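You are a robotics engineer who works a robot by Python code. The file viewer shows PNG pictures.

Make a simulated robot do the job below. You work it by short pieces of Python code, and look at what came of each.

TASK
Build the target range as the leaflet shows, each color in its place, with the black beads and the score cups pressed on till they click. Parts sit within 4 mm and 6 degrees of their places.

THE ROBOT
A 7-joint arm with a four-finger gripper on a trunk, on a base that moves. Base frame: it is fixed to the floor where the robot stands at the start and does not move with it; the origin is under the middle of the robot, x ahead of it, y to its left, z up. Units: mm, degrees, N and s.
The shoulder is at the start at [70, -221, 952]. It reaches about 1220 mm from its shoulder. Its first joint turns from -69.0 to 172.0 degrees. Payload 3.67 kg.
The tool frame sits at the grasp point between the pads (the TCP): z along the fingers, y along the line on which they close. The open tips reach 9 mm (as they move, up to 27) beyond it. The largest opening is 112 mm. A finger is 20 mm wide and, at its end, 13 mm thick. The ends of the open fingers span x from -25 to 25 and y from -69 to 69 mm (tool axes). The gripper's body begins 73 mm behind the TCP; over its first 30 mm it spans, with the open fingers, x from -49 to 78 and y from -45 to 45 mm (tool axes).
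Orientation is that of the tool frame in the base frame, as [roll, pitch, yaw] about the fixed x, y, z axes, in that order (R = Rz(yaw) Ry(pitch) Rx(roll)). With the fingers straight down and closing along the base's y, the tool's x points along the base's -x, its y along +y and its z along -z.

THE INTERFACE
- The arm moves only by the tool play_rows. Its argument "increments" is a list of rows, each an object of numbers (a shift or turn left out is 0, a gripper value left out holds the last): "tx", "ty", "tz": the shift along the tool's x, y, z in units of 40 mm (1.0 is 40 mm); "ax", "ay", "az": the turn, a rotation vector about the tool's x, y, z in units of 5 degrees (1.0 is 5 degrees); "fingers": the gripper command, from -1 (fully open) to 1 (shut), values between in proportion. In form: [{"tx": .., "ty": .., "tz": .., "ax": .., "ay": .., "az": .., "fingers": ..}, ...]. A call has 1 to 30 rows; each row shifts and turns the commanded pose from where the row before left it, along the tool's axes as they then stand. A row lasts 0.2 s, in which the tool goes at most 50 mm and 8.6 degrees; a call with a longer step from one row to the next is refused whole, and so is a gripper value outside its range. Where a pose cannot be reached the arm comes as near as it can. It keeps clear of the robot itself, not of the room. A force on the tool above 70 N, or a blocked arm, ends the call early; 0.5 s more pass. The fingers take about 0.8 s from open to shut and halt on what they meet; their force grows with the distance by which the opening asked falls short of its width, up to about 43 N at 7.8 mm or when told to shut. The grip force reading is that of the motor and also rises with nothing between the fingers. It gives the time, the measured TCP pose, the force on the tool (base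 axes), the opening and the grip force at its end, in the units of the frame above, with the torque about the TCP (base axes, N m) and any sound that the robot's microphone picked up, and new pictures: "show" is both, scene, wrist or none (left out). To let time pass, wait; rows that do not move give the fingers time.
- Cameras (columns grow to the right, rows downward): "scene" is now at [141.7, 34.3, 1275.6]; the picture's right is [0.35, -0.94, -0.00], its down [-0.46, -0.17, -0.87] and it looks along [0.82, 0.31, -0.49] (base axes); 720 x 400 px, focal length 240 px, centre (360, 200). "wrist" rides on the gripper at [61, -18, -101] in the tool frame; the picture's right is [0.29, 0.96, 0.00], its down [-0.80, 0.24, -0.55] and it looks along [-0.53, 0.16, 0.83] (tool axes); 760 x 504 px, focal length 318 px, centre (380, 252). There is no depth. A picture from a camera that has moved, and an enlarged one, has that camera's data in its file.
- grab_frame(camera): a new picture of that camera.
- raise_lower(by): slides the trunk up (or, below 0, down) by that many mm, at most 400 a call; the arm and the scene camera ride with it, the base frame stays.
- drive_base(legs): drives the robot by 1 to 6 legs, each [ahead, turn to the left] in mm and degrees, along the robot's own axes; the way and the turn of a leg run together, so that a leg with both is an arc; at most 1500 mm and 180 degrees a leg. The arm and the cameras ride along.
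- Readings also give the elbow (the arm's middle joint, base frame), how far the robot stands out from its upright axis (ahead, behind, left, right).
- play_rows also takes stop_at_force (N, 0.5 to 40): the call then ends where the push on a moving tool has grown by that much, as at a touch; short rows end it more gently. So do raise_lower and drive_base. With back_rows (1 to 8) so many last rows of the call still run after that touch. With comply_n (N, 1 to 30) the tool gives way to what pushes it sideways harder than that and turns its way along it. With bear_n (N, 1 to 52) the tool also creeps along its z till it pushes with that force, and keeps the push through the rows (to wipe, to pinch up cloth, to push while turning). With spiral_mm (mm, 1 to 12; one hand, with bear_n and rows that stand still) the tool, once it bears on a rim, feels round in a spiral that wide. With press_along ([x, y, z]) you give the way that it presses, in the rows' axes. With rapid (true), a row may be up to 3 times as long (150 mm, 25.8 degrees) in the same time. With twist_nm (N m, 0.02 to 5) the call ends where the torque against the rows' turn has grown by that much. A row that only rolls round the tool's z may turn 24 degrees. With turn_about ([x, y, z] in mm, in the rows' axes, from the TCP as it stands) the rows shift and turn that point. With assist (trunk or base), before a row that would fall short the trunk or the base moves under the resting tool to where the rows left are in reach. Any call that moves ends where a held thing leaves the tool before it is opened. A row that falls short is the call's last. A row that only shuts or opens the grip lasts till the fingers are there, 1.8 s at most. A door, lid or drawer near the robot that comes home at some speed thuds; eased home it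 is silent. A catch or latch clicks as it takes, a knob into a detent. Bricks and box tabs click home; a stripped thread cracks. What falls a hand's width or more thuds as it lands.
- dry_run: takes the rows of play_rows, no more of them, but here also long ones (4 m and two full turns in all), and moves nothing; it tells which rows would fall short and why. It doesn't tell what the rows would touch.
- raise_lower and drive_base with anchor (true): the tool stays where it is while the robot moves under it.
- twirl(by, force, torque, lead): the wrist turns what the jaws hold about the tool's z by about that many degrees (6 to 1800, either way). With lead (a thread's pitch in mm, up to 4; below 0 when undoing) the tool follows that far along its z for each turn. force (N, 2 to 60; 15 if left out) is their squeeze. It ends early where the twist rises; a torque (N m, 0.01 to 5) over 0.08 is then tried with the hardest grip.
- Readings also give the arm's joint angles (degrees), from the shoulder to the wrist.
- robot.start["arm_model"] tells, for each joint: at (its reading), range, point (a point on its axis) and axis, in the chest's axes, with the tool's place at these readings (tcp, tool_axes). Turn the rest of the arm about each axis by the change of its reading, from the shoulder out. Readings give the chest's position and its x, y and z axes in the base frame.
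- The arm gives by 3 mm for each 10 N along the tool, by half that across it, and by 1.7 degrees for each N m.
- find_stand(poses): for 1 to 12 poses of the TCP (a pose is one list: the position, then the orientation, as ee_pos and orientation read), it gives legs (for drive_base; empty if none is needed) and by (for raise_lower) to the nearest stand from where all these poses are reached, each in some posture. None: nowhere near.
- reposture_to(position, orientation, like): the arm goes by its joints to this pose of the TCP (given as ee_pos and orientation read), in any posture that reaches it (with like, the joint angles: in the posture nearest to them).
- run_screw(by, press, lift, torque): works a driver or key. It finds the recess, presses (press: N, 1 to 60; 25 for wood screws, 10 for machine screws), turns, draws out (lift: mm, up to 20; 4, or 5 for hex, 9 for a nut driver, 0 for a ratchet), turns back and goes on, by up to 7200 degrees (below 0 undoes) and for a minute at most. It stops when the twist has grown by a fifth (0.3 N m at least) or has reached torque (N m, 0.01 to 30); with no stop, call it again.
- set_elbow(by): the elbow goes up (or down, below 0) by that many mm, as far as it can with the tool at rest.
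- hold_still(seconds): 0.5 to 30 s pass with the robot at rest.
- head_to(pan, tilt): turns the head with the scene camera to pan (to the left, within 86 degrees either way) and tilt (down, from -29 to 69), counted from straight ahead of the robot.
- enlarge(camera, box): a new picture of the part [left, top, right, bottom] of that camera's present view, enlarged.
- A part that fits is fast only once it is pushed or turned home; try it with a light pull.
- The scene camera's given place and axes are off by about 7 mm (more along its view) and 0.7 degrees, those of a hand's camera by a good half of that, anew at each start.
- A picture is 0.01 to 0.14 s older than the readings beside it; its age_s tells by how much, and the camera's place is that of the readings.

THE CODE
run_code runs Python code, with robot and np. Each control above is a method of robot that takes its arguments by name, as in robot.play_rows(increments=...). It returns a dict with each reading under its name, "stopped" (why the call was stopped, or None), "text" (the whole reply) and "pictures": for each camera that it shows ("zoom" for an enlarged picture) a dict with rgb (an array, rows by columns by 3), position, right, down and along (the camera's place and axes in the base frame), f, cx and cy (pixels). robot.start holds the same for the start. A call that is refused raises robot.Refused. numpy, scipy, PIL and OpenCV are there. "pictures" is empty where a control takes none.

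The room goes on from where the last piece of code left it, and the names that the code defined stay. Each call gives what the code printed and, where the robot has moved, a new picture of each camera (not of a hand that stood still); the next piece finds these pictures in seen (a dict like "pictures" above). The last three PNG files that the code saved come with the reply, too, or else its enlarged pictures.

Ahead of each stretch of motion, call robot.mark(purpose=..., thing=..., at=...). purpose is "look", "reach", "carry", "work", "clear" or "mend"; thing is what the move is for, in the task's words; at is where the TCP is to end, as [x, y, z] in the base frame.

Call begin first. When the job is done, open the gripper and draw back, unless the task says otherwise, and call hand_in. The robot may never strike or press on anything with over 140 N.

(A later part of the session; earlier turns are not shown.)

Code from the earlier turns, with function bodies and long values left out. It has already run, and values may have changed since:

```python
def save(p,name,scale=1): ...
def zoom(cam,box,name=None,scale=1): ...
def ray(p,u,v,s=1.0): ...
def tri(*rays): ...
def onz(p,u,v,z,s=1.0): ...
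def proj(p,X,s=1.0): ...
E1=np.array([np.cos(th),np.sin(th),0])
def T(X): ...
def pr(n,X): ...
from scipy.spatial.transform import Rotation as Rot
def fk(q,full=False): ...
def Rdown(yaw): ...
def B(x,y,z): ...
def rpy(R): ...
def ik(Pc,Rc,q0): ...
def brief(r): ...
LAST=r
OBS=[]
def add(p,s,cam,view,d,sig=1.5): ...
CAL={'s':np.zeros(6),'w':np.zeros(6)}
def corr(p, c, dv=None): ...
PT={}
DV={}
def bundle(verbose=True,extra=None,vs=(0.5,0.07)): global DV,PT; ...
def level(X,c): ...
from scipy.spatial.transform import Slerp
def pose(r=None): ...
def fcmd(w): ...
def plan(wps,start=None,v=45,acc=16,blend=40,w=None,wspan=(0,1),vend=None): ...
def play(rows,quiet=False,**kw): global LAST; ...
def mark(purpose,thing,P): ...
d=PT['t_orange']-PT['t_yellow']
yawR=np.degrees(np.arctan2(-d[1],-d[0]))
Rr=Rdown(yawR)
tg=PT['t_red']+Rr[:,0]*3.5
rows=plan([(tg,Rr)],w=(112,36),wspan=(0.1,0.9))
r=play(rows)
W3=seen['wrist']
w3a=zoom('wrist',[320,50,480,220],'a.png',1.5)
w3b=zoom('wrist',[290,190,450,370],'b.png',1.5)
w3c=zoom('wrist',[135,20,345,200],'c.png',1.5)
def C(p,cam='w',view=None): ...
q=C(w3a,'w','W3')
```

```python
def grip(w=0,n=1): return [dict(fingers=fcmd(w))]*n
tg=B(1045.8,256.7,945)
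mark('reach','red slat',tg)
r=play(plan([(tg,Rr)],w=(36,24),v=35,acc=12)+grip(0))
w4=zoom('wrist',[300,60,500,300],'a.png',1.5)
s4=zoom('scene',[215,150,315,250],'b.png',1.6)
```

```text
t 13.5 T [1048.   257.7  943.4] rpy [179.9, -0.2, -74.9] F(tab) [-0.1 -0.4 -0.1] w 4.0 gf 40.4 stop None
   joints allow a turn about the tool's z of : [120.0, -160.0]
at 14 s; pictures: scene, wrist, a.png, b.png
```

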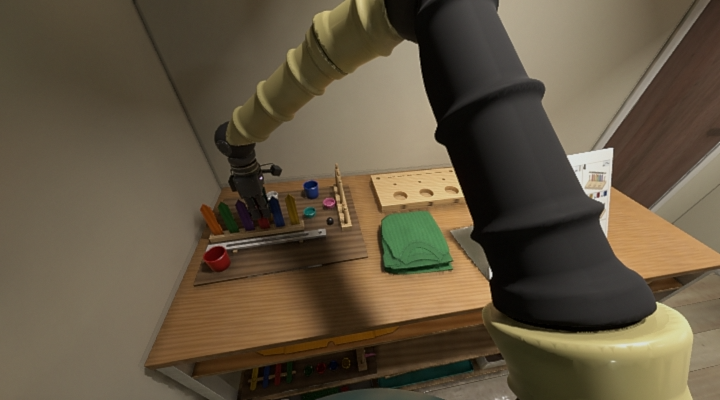

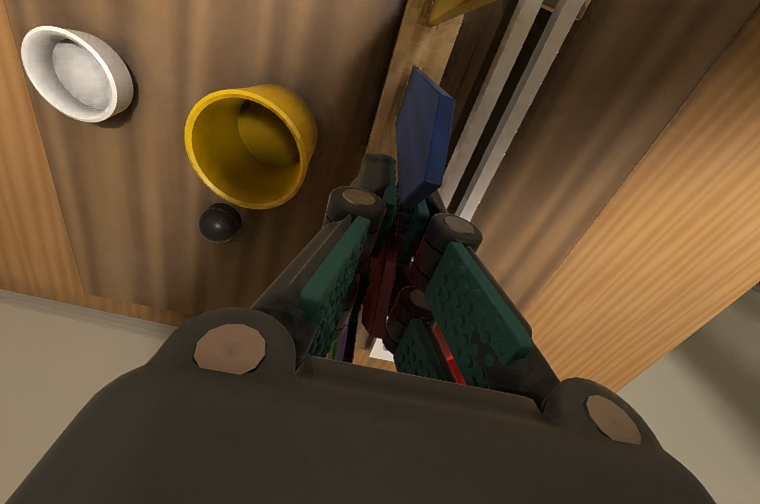

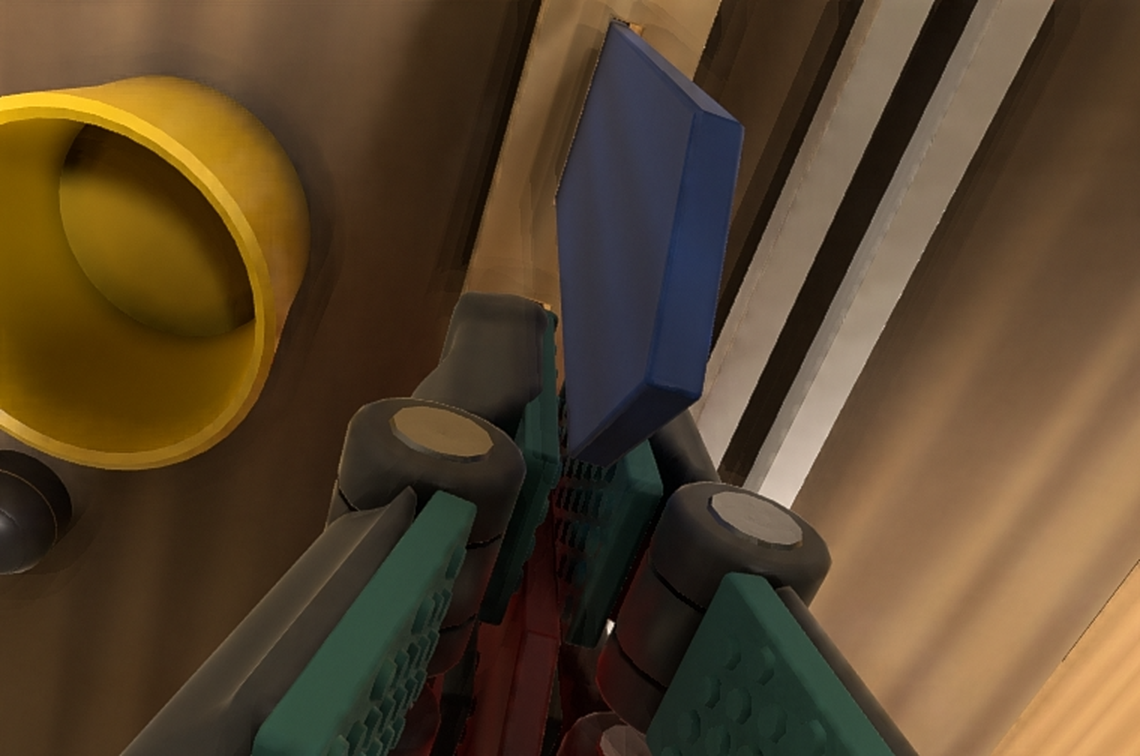

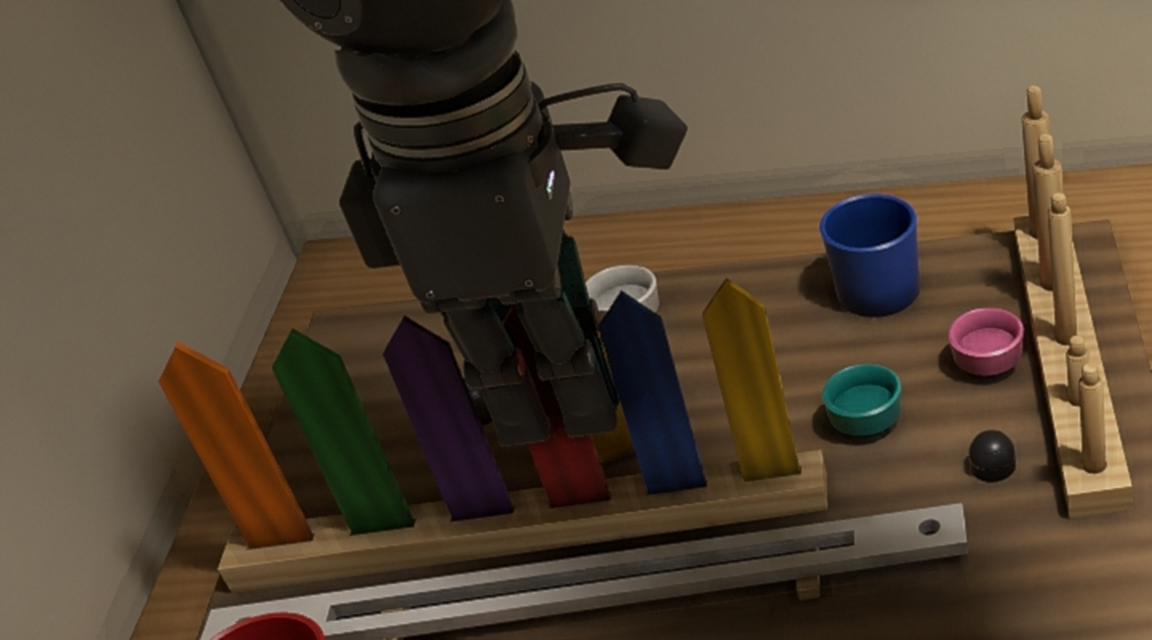

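```python
print(T(w3a['position']),T(W3['position']))
CMD=(B(1048.0,258.0,944.8),Rr)
def go(wps,pre=None,post=None,quiet=False,kw=None,**k):
    global CMD
    rows=(pre or [])+plan(wps,start=CMD,**k)+(post or [])
    r=play(rows,quiet=quiet,**(kw or {}))
    if r['stopped']: CMD=pose()
    else: CMD=(np.array(wps[-1][0],float),wps[-1][1])
    P,R=pose()
    if not quiet:
        with np.printoptions(precision=2): print('   meas-cmd',T(P-CMD[0]),'rot(tab)',T(np.degrees(Rot.from_matrix(R@CMD[1].T).as_rotvec())))
    return r
Rb=Rdown(-76.35)
tg=B(1238.6,-209.9,990)
mark('carry','red slat',B(1238.6,-209.9,950))
r=go([(B(1048,258,1045),Rr),(B(1160,90,1120),Rr),(B(1238.6,-209.9,1115),Rb),(tg,Rb)],blend=[35,60,70],v=48,acc=14)
w5=zoom('wrist',[330,40,490,220],'a.png',1.5)
s5=zoom('scene',[360,125,450,215],'b.png',1.6)
```

```text
[1065.9  196.7 1134.7] [1065.9  196.7 1134.7]
t 18.3 T [1238.8 -210.2  990.4] rpy [179.7, 0.0, -76.3] F(tab) [ 0.9 -0.   0. ] w 4.0 gf 40.3 stop None
   joints allow a turn about the tool's z of : [300.0, -110.0]
   meas-cmd [ 0.24 -0.35  0.4 ] rot(tab) [0.   0.3  0.05]
at 18 s; pictures: scene, wrist, a.png, b.png
```

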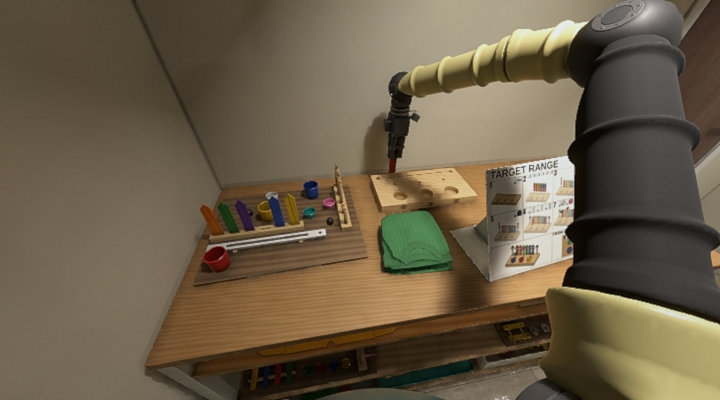

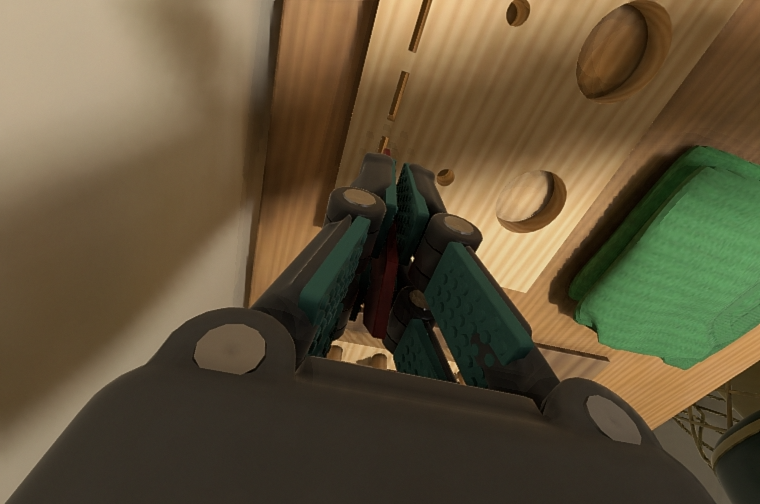

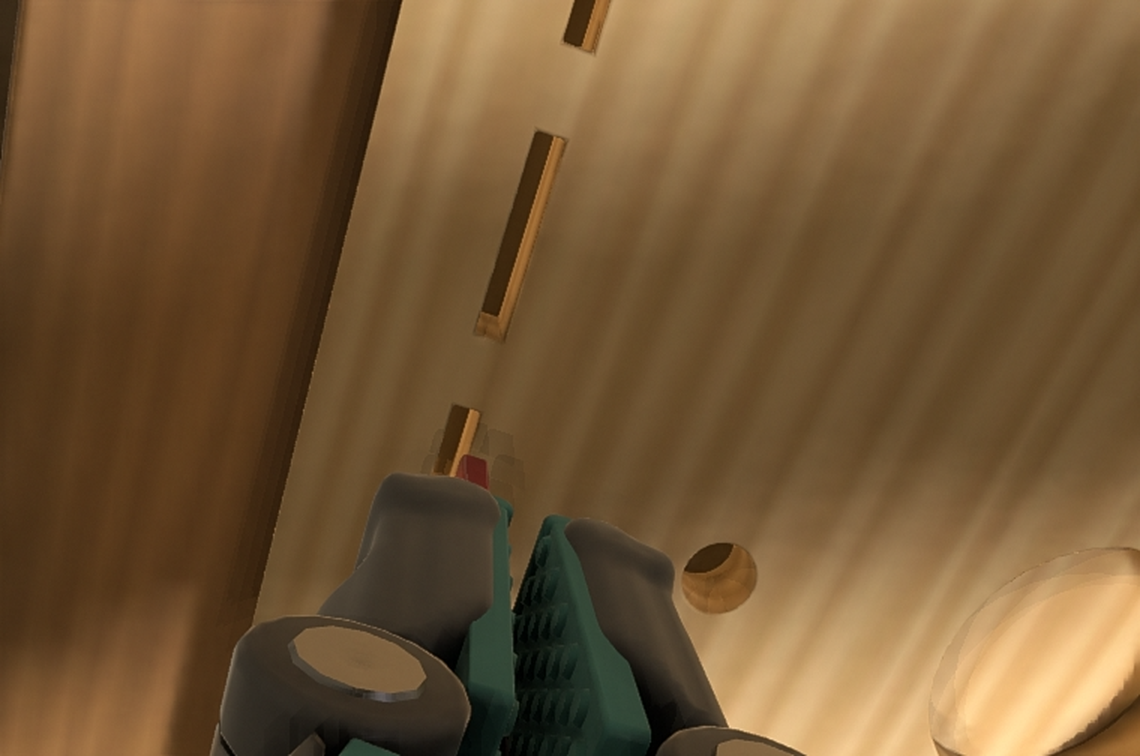

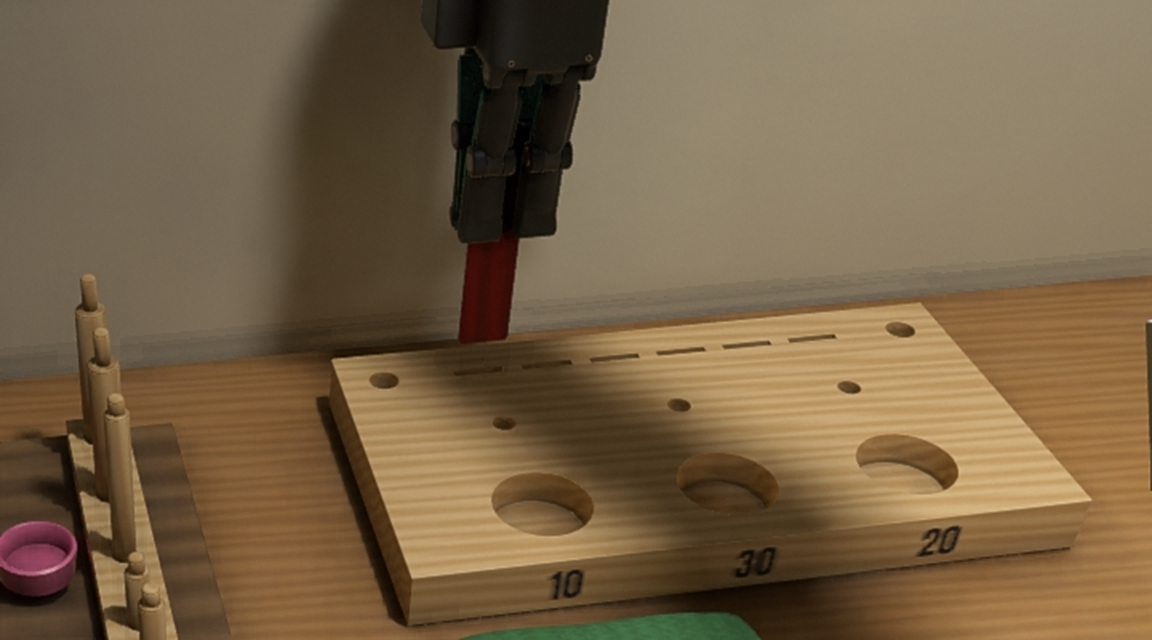

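```python
W5=seen['wrist']; P5=pose()
w5b=zoom('wrist',[355,110,475,190],'a.png',1.5)
w5c=zoom('wrist',[390,0,550,110],'b.png',1.5)
s5b=zoom('scene',[375,150,415,185],'c.png',1.6)
```

```text
at 18 s; pictures: a.png, b.png, c.png
```

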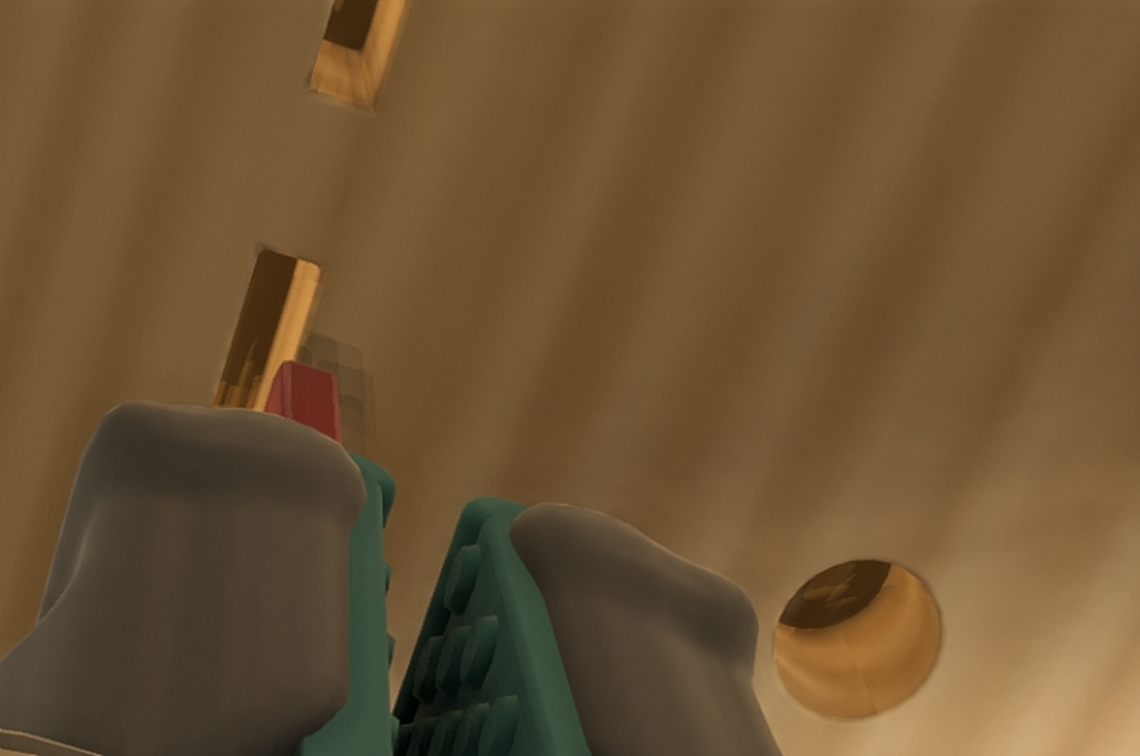

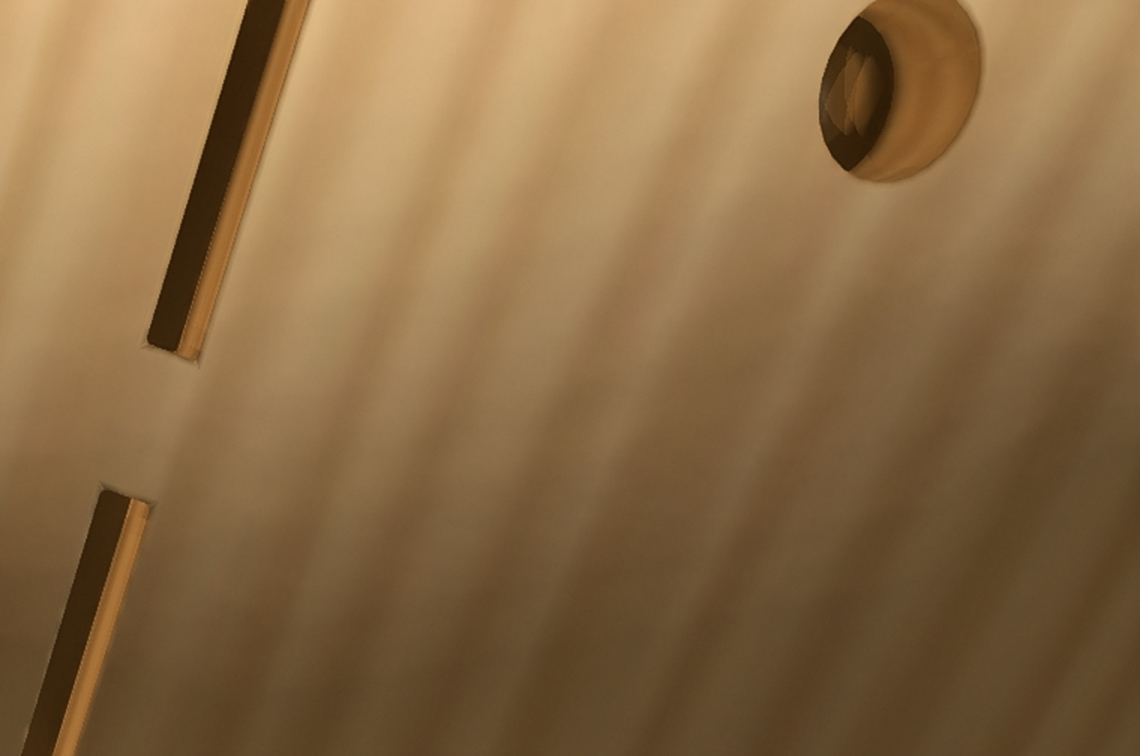

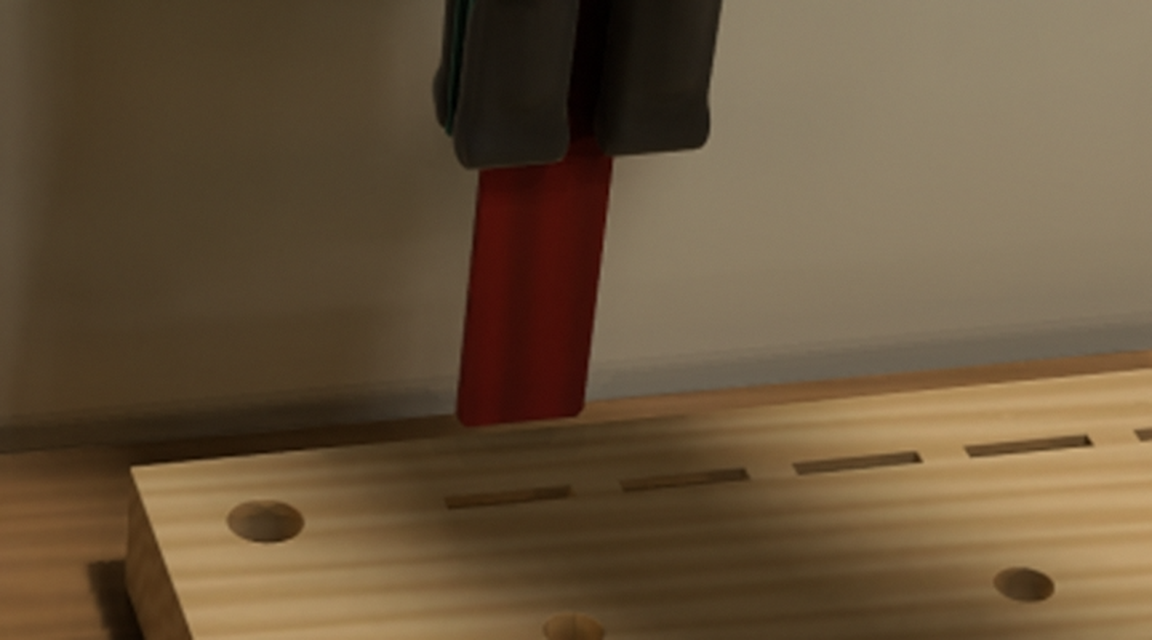

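```python
add(w5,1.5,'w','W5',{'s2':(520,237),'st1':(719,578)},1.5)
add(w5c,1.5,'w','W5',{'st2':(900,85)},3)
add(W5,1,'w','W5',{'FL':(527.5,292.5),'c1':(531.5,202)},1)
add(s5b,1.6,'s','S5',{'BL':(131,466),'postL':(266,521),'s1':(508,496),'s2':(684,480),'s3':(857,463),'s4':(1029,446),'st2':(1024,584)},2)
add(s5,1.6,'s','S5',{'BR':(920,303),'FR':(1092,499),'FL':(413,578),'FLb':(407,627),'postR':(900,329),'st1':(504,423),'st3':(849,387),'c1':(542,503),'c2':(728,483),'c3':(907,464),'s6':(812,338),'p5top':(88,279),'p4top':(101,332),'p3top':(115,399)},1.5)
bundle(False,level)
for n in ('s1','s2','s3','s6','st1','st2','postL','postR','FL','FR','BL','BR','t_red','t_orange'): pr(n,PT[n])
zb=PT['s1'][2]
q=C(w5b,'w','W5'); qs=C(s5b,'s','S5')
for n,u,v in [('s1 a',260,247),('s1 b',323,263),('s2 c',309,92),('s2 d',375,109)]: pr(n,onz(q,u,v,zb,1.5))
for n,u,v in [('s2 a',535,128),('s2 b',568,137)]: pr(n,onz(C(w5,'w','W5'),u,v,zb,1.5))
X,e=tri(ray(q,311,367,1.5),ray(qs,584,407,1.6)); pr('slat corner',X); print(e)
def onplane(p,u,v,s,P0,n):
    o,d=ray(p,u,v,s); return o+d*((P0-o)@n)/(d@n)
for n,u,v in [('L ch',456,417),('R ch',584,407),('bot L',464,427),('bot R',578,416),('L up',480,172),('R up',613,158)]: pr(n,onplane(qs,u,v,1.6,X+E1*(-1.5),E1))
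print('tool',P5[1].T@(X-P5[0]))
```

```text
rms 0.8054942991799415 
cal s [-0.77  0.52  4.28 -0.09  0.09 -0.32] [1.65 2.51 2.   0.11 0.11 0.08] 
cal w [-1.15  0.23 -3.75 -0.23 -0.13 -0.16] [0.7  1.52 2.42 0.09 0.08 0.08]
s1                     [1252.    99.1  873.3]  table: [1238.8 -206.7  873.3]
s2                     [1261.2   59.9  873.3]  table: [1238.2 -247.   873.3]
s3                     [1270.3   21.   873.3]  table: [1237.7 -286.9  873.3]
s6                     [1298.9  -96.1  873.3]  table: [1237.1 -407.4  873.3]
st1                    [1203.2   87.4  873.4]  table: [1188.6 -206.3  873.4]
st2                    [1226.5   -9.9  873.3]  table: [1187.6 -306.3  873.3]
postL                  [1239.1  152.5  873.3]  table: [1239.2 -151.7  873.3]
postR                  [1311.6 -149.5  873.3]  table: [1236.5 -462.3  873.3]
FL                     [1072.3  138.4  873.3]  table: [1073.9 -125.1  873.3]
FR                     [1157.2 -212.2  873.3]  table: [1071.5 -485.9  873.3]
BL                     [1258.   182.5  873.3]  table: [1264.8 -127.3  873.3]
BR                     [1342.2 -168.5  873.3]  table: [1261.6 -488.2  873.3]
t_red                  [955.1 506.6 988.5]  table: [1049.3  260.5  988.5]
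t_orange               [919.3 639.8 988.5]  table: [1046.8  398.4  988.5]
s1 a                   [1257.4   85.7  873.3]  table: [1240.8 -221.   873.3]
s1 b                   [1253.    84.4  873.3]  table: [1236.2 -221.3  873.3]
s2 c                   [1259.8   75.1  873.3]  table: [1240.5 -232.   873.3]
s2 d                   [1255.3   73.7  873.3]  table: [1235.8 -232.2  873.3]
s2 a                   [1266.9   46.7  873.3]  table: [1240.6 -261.2  873.3]
s2 b                   [1262.2   45.2  873.3]  table: [1235.7 -261.5  873.3]
slat corner            [1253.7   85.2  896.5]  table: [1237.1 -220.6  896.5]
[0.43, 0.43]
L ch                   [1245.2  112.9  898.1]  table: [1235.6 -191.7  898.1]
R ch                   [1252.2   85.   897.3]  table: [1235.6 -220.5  897.3]
bot L                  [1245.7  110.9  895.3]  table: [1235.6 -193.8  895.3]
bot R                  [1251.9   86.   895.1]  table: [1235.6 -219.4  895.1]
L up                   [1245.2  112.8  958.6]  table: [1235.6 -191.8  958.6]
R up                   [1252.2   85.1  959. ]  table: [1235.6 -220.3  959. ]
tool [10.4  1.2 93.9]
at 18 s; pictures: none, as the robot has not moved
```

```python
r=go([(B(1240.0,-209.9,972.5),Rb)],v=10,acc=5)
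w6=zoom('wrist',[355,110,475,190],'a.png',1.5)
s6=zoom('scene',[375,150,415,185],'b.png',1.6)
```

```text
t 19.7 T [1239.4 -208.7  971.6] rpy [179.7, 0.0, -76.3] F(tab) [-0.2  0.9 -0.4] w 4.0 gf 40.2 stop None
   joints allow a turn about the tool's z of : [300.0, -110.0]
   meas-cmd [-0.58  1.16 -0.9 ] rot(tab) [0.   0.3  0.05]
at 20 s; pictures: scene, wrist, a.png, b.png
```

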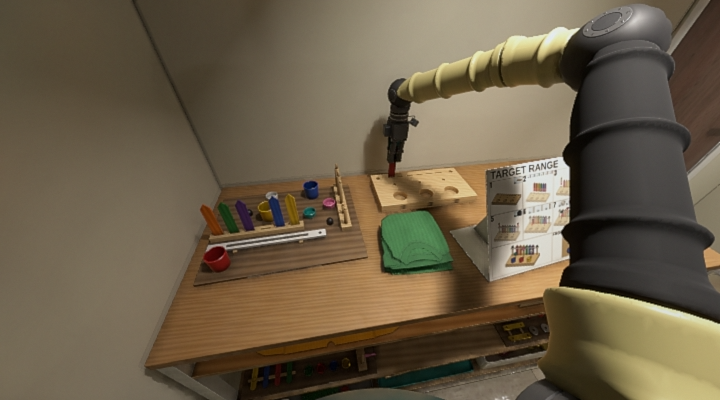

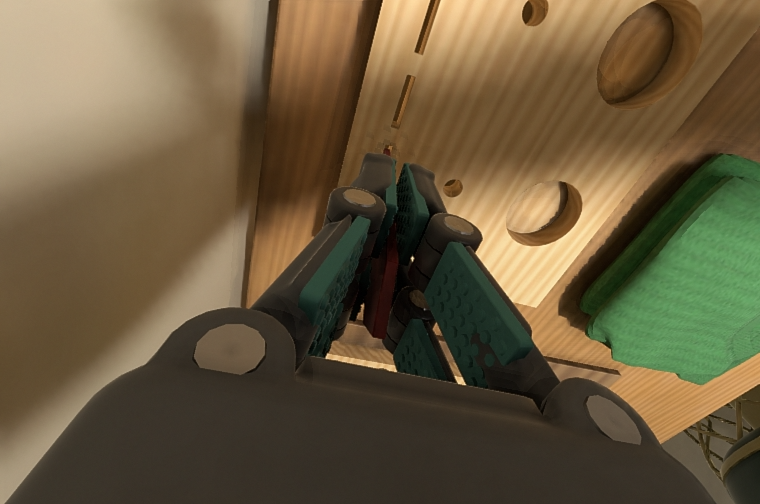

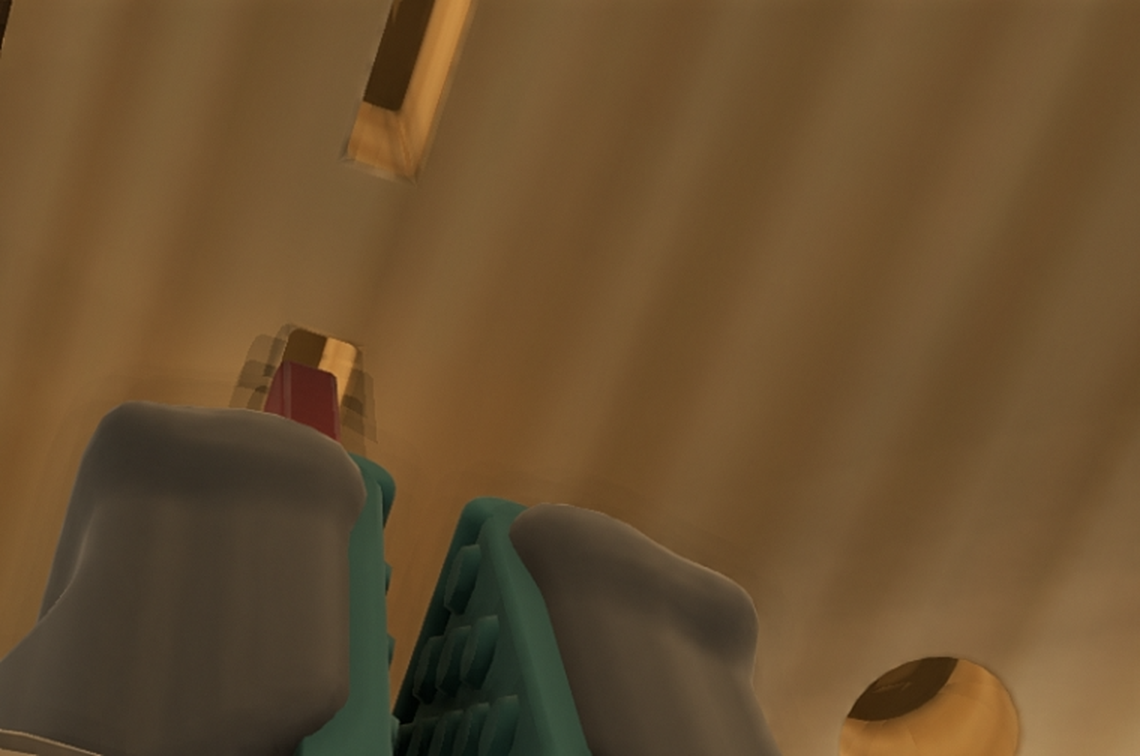

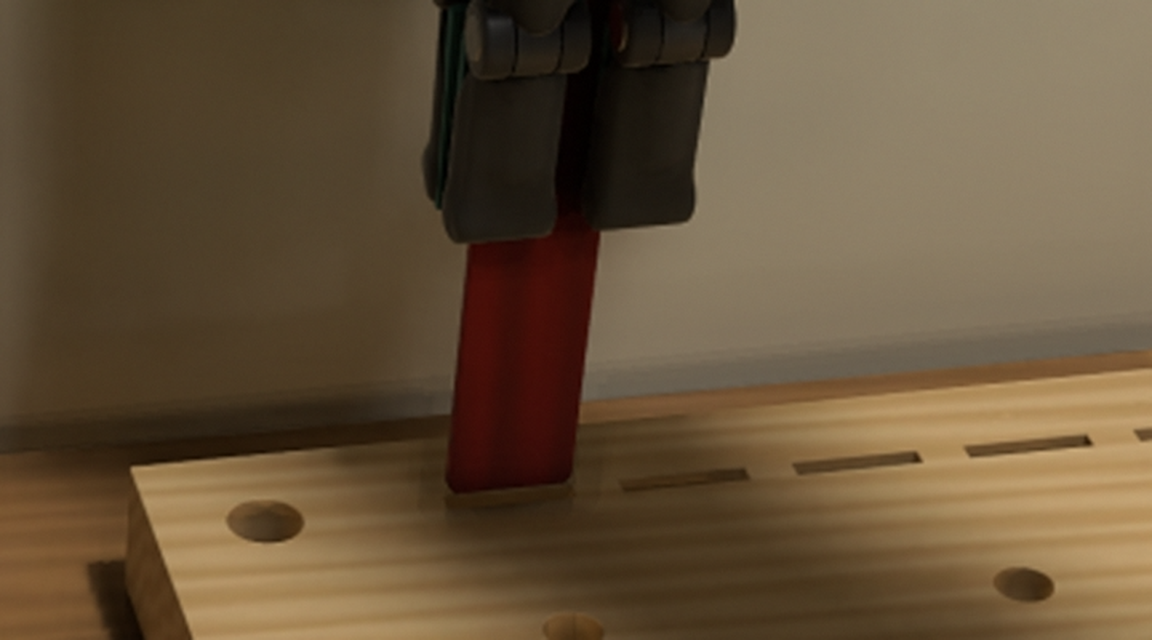

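```python
P6=pose(); q=C(w6)
for n,u,v in [('s1 a',286,323),('s1 b',361,344),('s2 c',343,159),('s2 d',417,182)]: pr(n,onz(q,u,v,zb,1.5))
cornerT=P5[1].T@(X-P5[0])
pr('corner',P6[0]+P6[1]@cornerT); pr('corner by ray',onz(q,311,367,(P6[0]+P6[1]@cornerT)[2],1.5))
qs=C(s6,'s','S5')
for n,u,v in [('L ch',446,485),('R ch',573,475),('bot L',454,494),('bot R',566,483)]: pr(n,onplane(qs,u,v,1.6,B(1236.3,0,0),E1))
for n,u,v in [('slot L',446,503),('slot R',571,491)]: pr(n,onz(qs,u,v,zb,1.6))
```

```text
s1 a                   [1257.3   85.4  873.3]  table: [1240.6 -221.3  873.3]
s1 b                   [1252.3   84.1  873.3]  table: [1235.5 -221.4  873.3]
s2 c                   [1259.5   74.7  873.3]  table: [1240.2 -232.2  873.3]
s2 d                   [1254.6   73.5  873.3]  table: [1235.1 -232.2  873.3]
corner                 [1253.9   86.8  877.7]  table: [1237.6 -219.1  877.7]
corner by ray          [1255.1   86.   877.7]  table: [1238.7 -220.2  877.7]
L ch                   [1245.9  113.5  879.9]  table: [1236.3 -191.3  879.9]
R ch                   [1252.8   85.4  879. ]  table: [1236.3 -220.2  879. ]
bot L                  [1246.3  111.5  877.2]  table: [1236.3 -193.3  877.2]
bot R                  [1252.5   86.8  877.1]  table: [1236.3 -218.8  877.1]
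slot L                 [1248.5  112.9  873.3]  table: [1238.7 -192.5  873.3]
slot R                 [1255.    85.2  873.3]  table: [1238.3 -220.9  873.3]
at 20 s; pictures: none, as the robot has not moved
```

```python
r=go([(B(1239.6,-210.5,968),Rb),(B(1239.6,-210.5,936),Rb)],v=5,acc=3,blend=1,kw=dict(stop_at_force=5))
print(r['text'])
w7=zoom('wrist',[355,110,475,190],'a.png',1.5)
s7=zoom('scene',[375,150,415,185],'b.png',1.6)
```

```text
t 20.9 T [1239.1 -210.   968. ] rpy [179.8, 0.1, -76.3] F(tab) [1.2 0.4 1.2] w 4.0 gf 40.0 stop stopped in row 3: the force on the tool changed by as much as was asked; the commanded pose now lies on the row's line, as far along as the tool got
   joints allow a turn about the tool's z of : [300.0, -110.0]
   stopped in row 3 : the force on the tool changed by as much as was asked; the commanded pose now lies on the row's line, as far along as the tool got
   meas-cmd [0. 0. 0.] rot(tab) [0. 0. 0.]
time: 20.9
ee_pos: [1253.1, 96.0, 968.0]
orientation: [179.8, 0.1, -76.3]
force: [1.1, 0.7, 1.2]
moment: [0.02, -0.09, 0.02]
grip_width: 4.0
gripper_force: 40.0
joint angles: [128.0, 36.7, 30.4, 80.0, -51.2, -66.5, -63.7]
elbow: [893.1, -167.8, 1360.7]
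joints allow a turn about the tool's z of: [300.0, -110.0]
trunk travel left (down, up): [-571.0, 269.0]
robot x, y, heading: [304.6, 154.7, 21.6]
stands out: [921.0, 280.0, 300.0, 612.0]
chest position: [307.1, 155.2, 1123.2]
chest axes: [[0.9316, 0.3634, 0.0], [-0.3634, 0.9316, 0.0005], [0.0002, -0.0005, 1.0]]
head pan, tilt: [-18.0, 40.1]
stopped in row 3: the force on the tool changed by as much as was asked; the commanded pose now lies on the row's line, as far along as the tool got
at 21 s; pictures: scene, wrist, a.png, b.png
```

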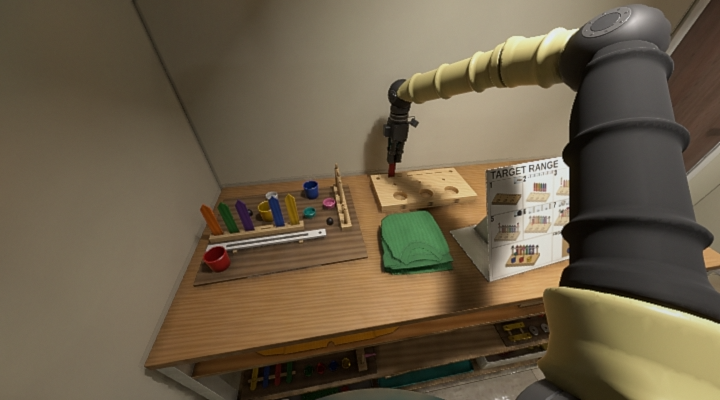

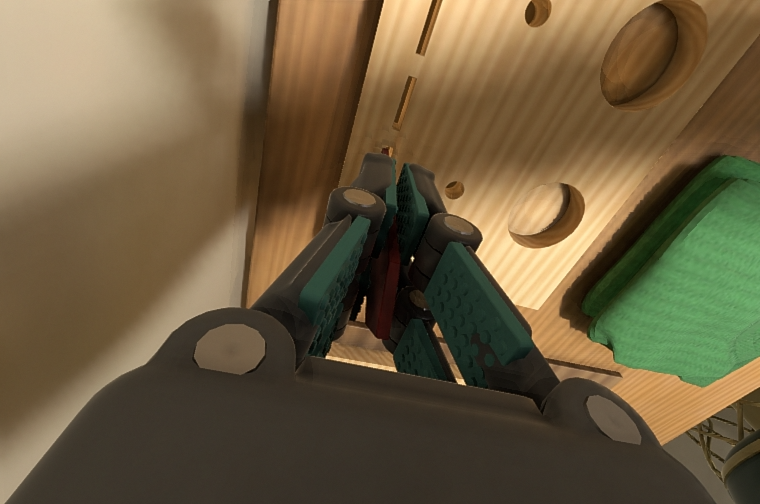

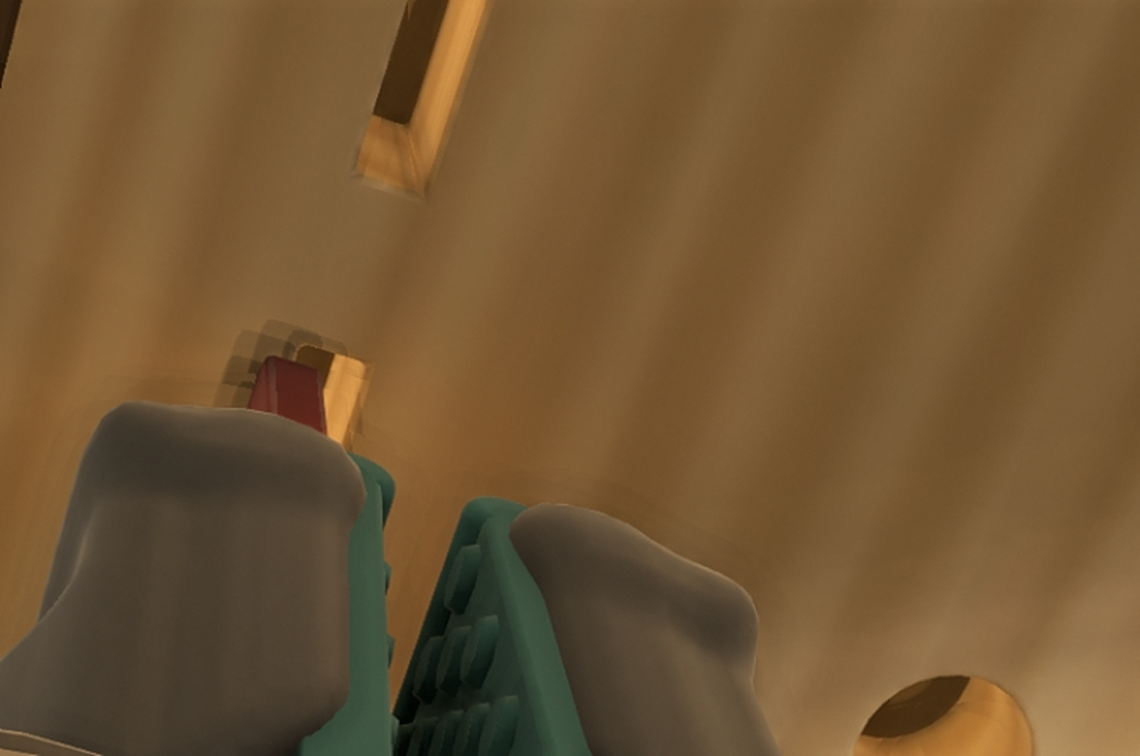

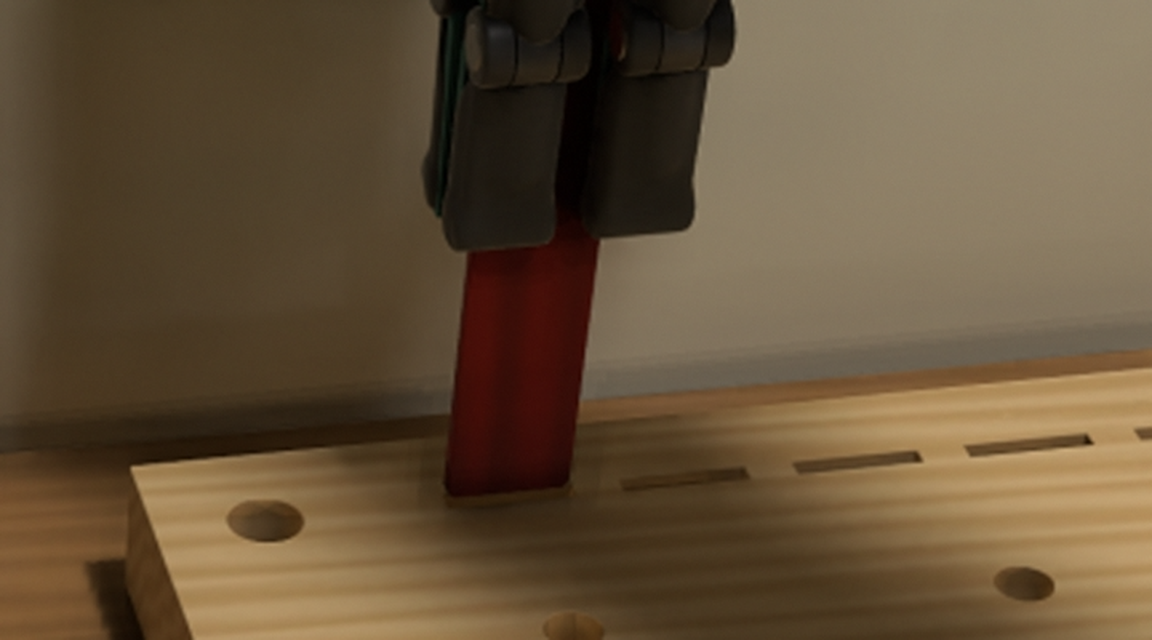

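```python
mark('work','red slat',B(1237.5,-210,943))
rows=[dict(ty=0.5/40)]*6+[dict()]*8
r=play(rows,bear_n=3); print(r['text'])
w8=zoom('wrist',[355,110,475,190],'a.png',1.5)
s8=zoom('scene',[375,150,415,185],'b.png',1.6)
```

```text
t 24.0 T [1236.9 -209.9  960.9] rpy [180.0, 0.1, -76.3] F(tab) [ 2.4 -0.2  0.3] w 4.0 gf 39.7 stop None
   mean force : [1.56, 0.2, 0.63]
   joints allow a turn about the tool's z of : [300.0, -110.0]
time: 24.0
ee_pos: [1250.9, 95.6, 960.9]
orientation: [180.0, 0.1, -76.3]
force: [2.4, 0.4, 0.3]
mean force: [1.56, 0.2, 0.63]
moment: [0.05, -0.16, -0.01]
grip_width: 4.0
gripper_force: 39.7
joint angles: [128.0, 36.8, 30.0, 80.9, -51.5, -65.4, -63.1]
elbow: [893.2, -173.7, 1357.2]
joints allow a turn about the tool's z of: [300.0, -110.0]
trunk travel left (down, up): [-571.0, 269.0]
robot x, y, heading: [304.6, 154.7, 21.6]
stands out: [918.0, 280.0, 300.0, 613.0]
chest position: [307.6, 155.3, 1123.3]
chest axes: [[0.9317, 0.3633, -0.0005], [-0.3633, 0.9317, 0.0006], [0.0006, -0.0004, 1.0]]
head pan, tilt: [-18.0, 40.1]
at 24 s; pictures: scene, wrist, a.png, b.png
```

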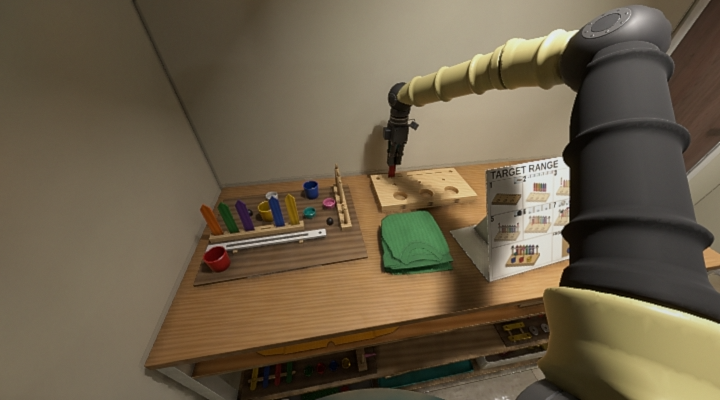

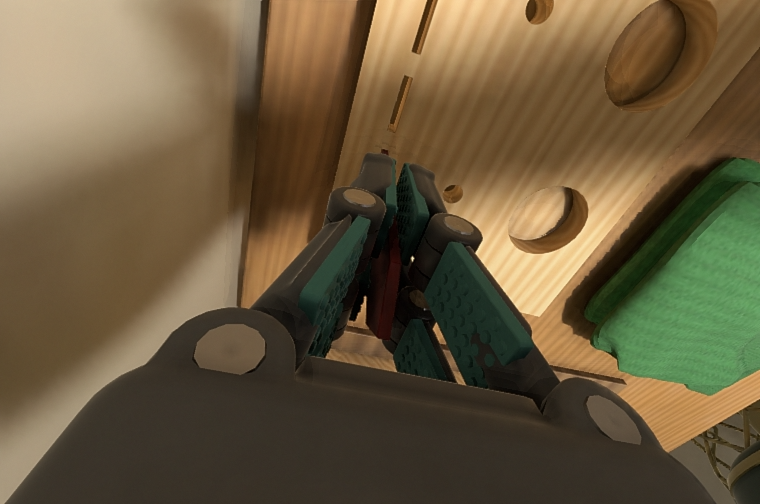

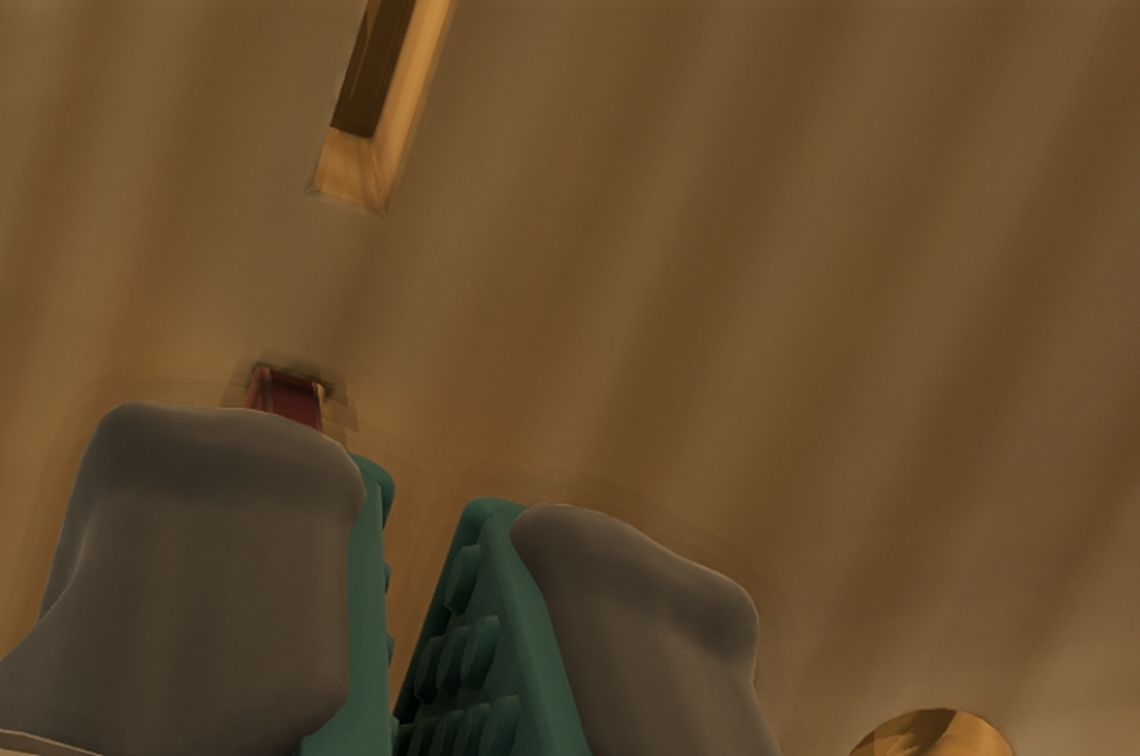

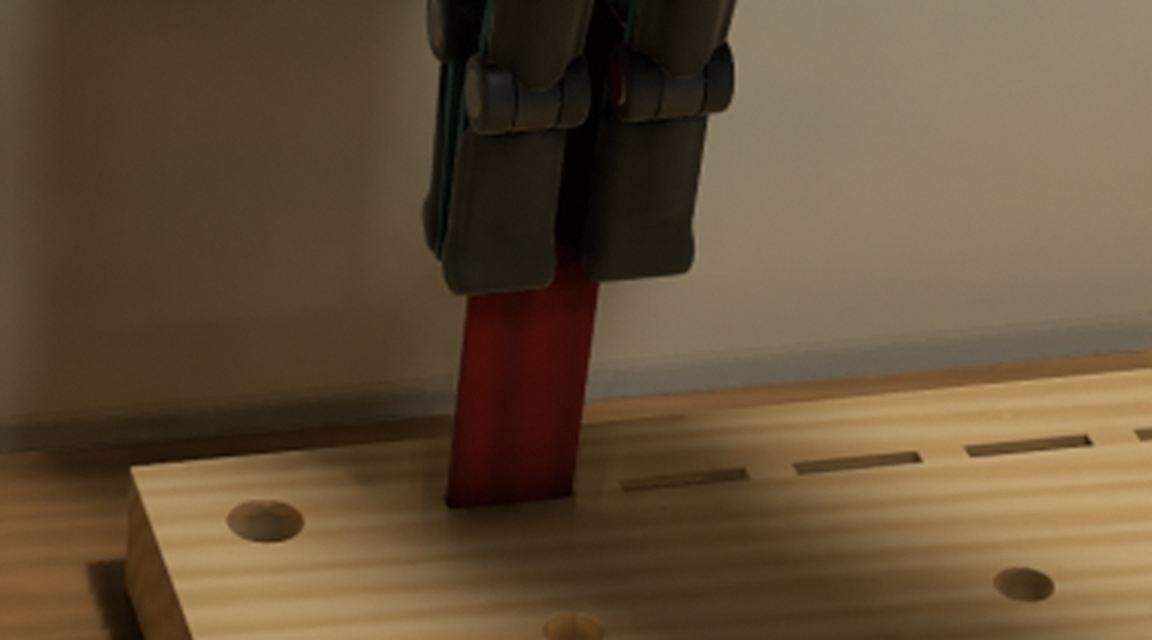

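```python
CMD=(B(1236.6,-210.5,960.7),Rb)
r=go([(B(1238.0,-210.5,956),Rb),(B(1238.0,-210.5,936),Rb)],v=5,acc=3,blend=1,kw=dict(stop_at_force=6))
w8=zoom('wrist',[355,110,475,190],'a.png',1.5)
s8=zoom('scene',[360,140,430,195],'b.png',1.6)
```

```text
t 25.5 T [1238.  -209.5  948.9] rpy [179.8, 0.1, -76.3] F(tab) [0.5 0.4 3. ] w 4.0 gf 40.0 stop stopped in row 5: the force on the tool changed by as much as was asked; the commanded pose now lies on the row's line, as far along as the tool got
   joints allow a turn about the tool's z of : [300.0, -110.0]
   stopped in row 5 : the force on the tool changed by as much as was asked; the commanded pose now lies on the row's line, as far along as the tool got
   meas-cmd [0. 0. 0.] rot(tab) [0. 0. 0.]
at 26 s; pictures: scene, wrist, a.png, b.png
```

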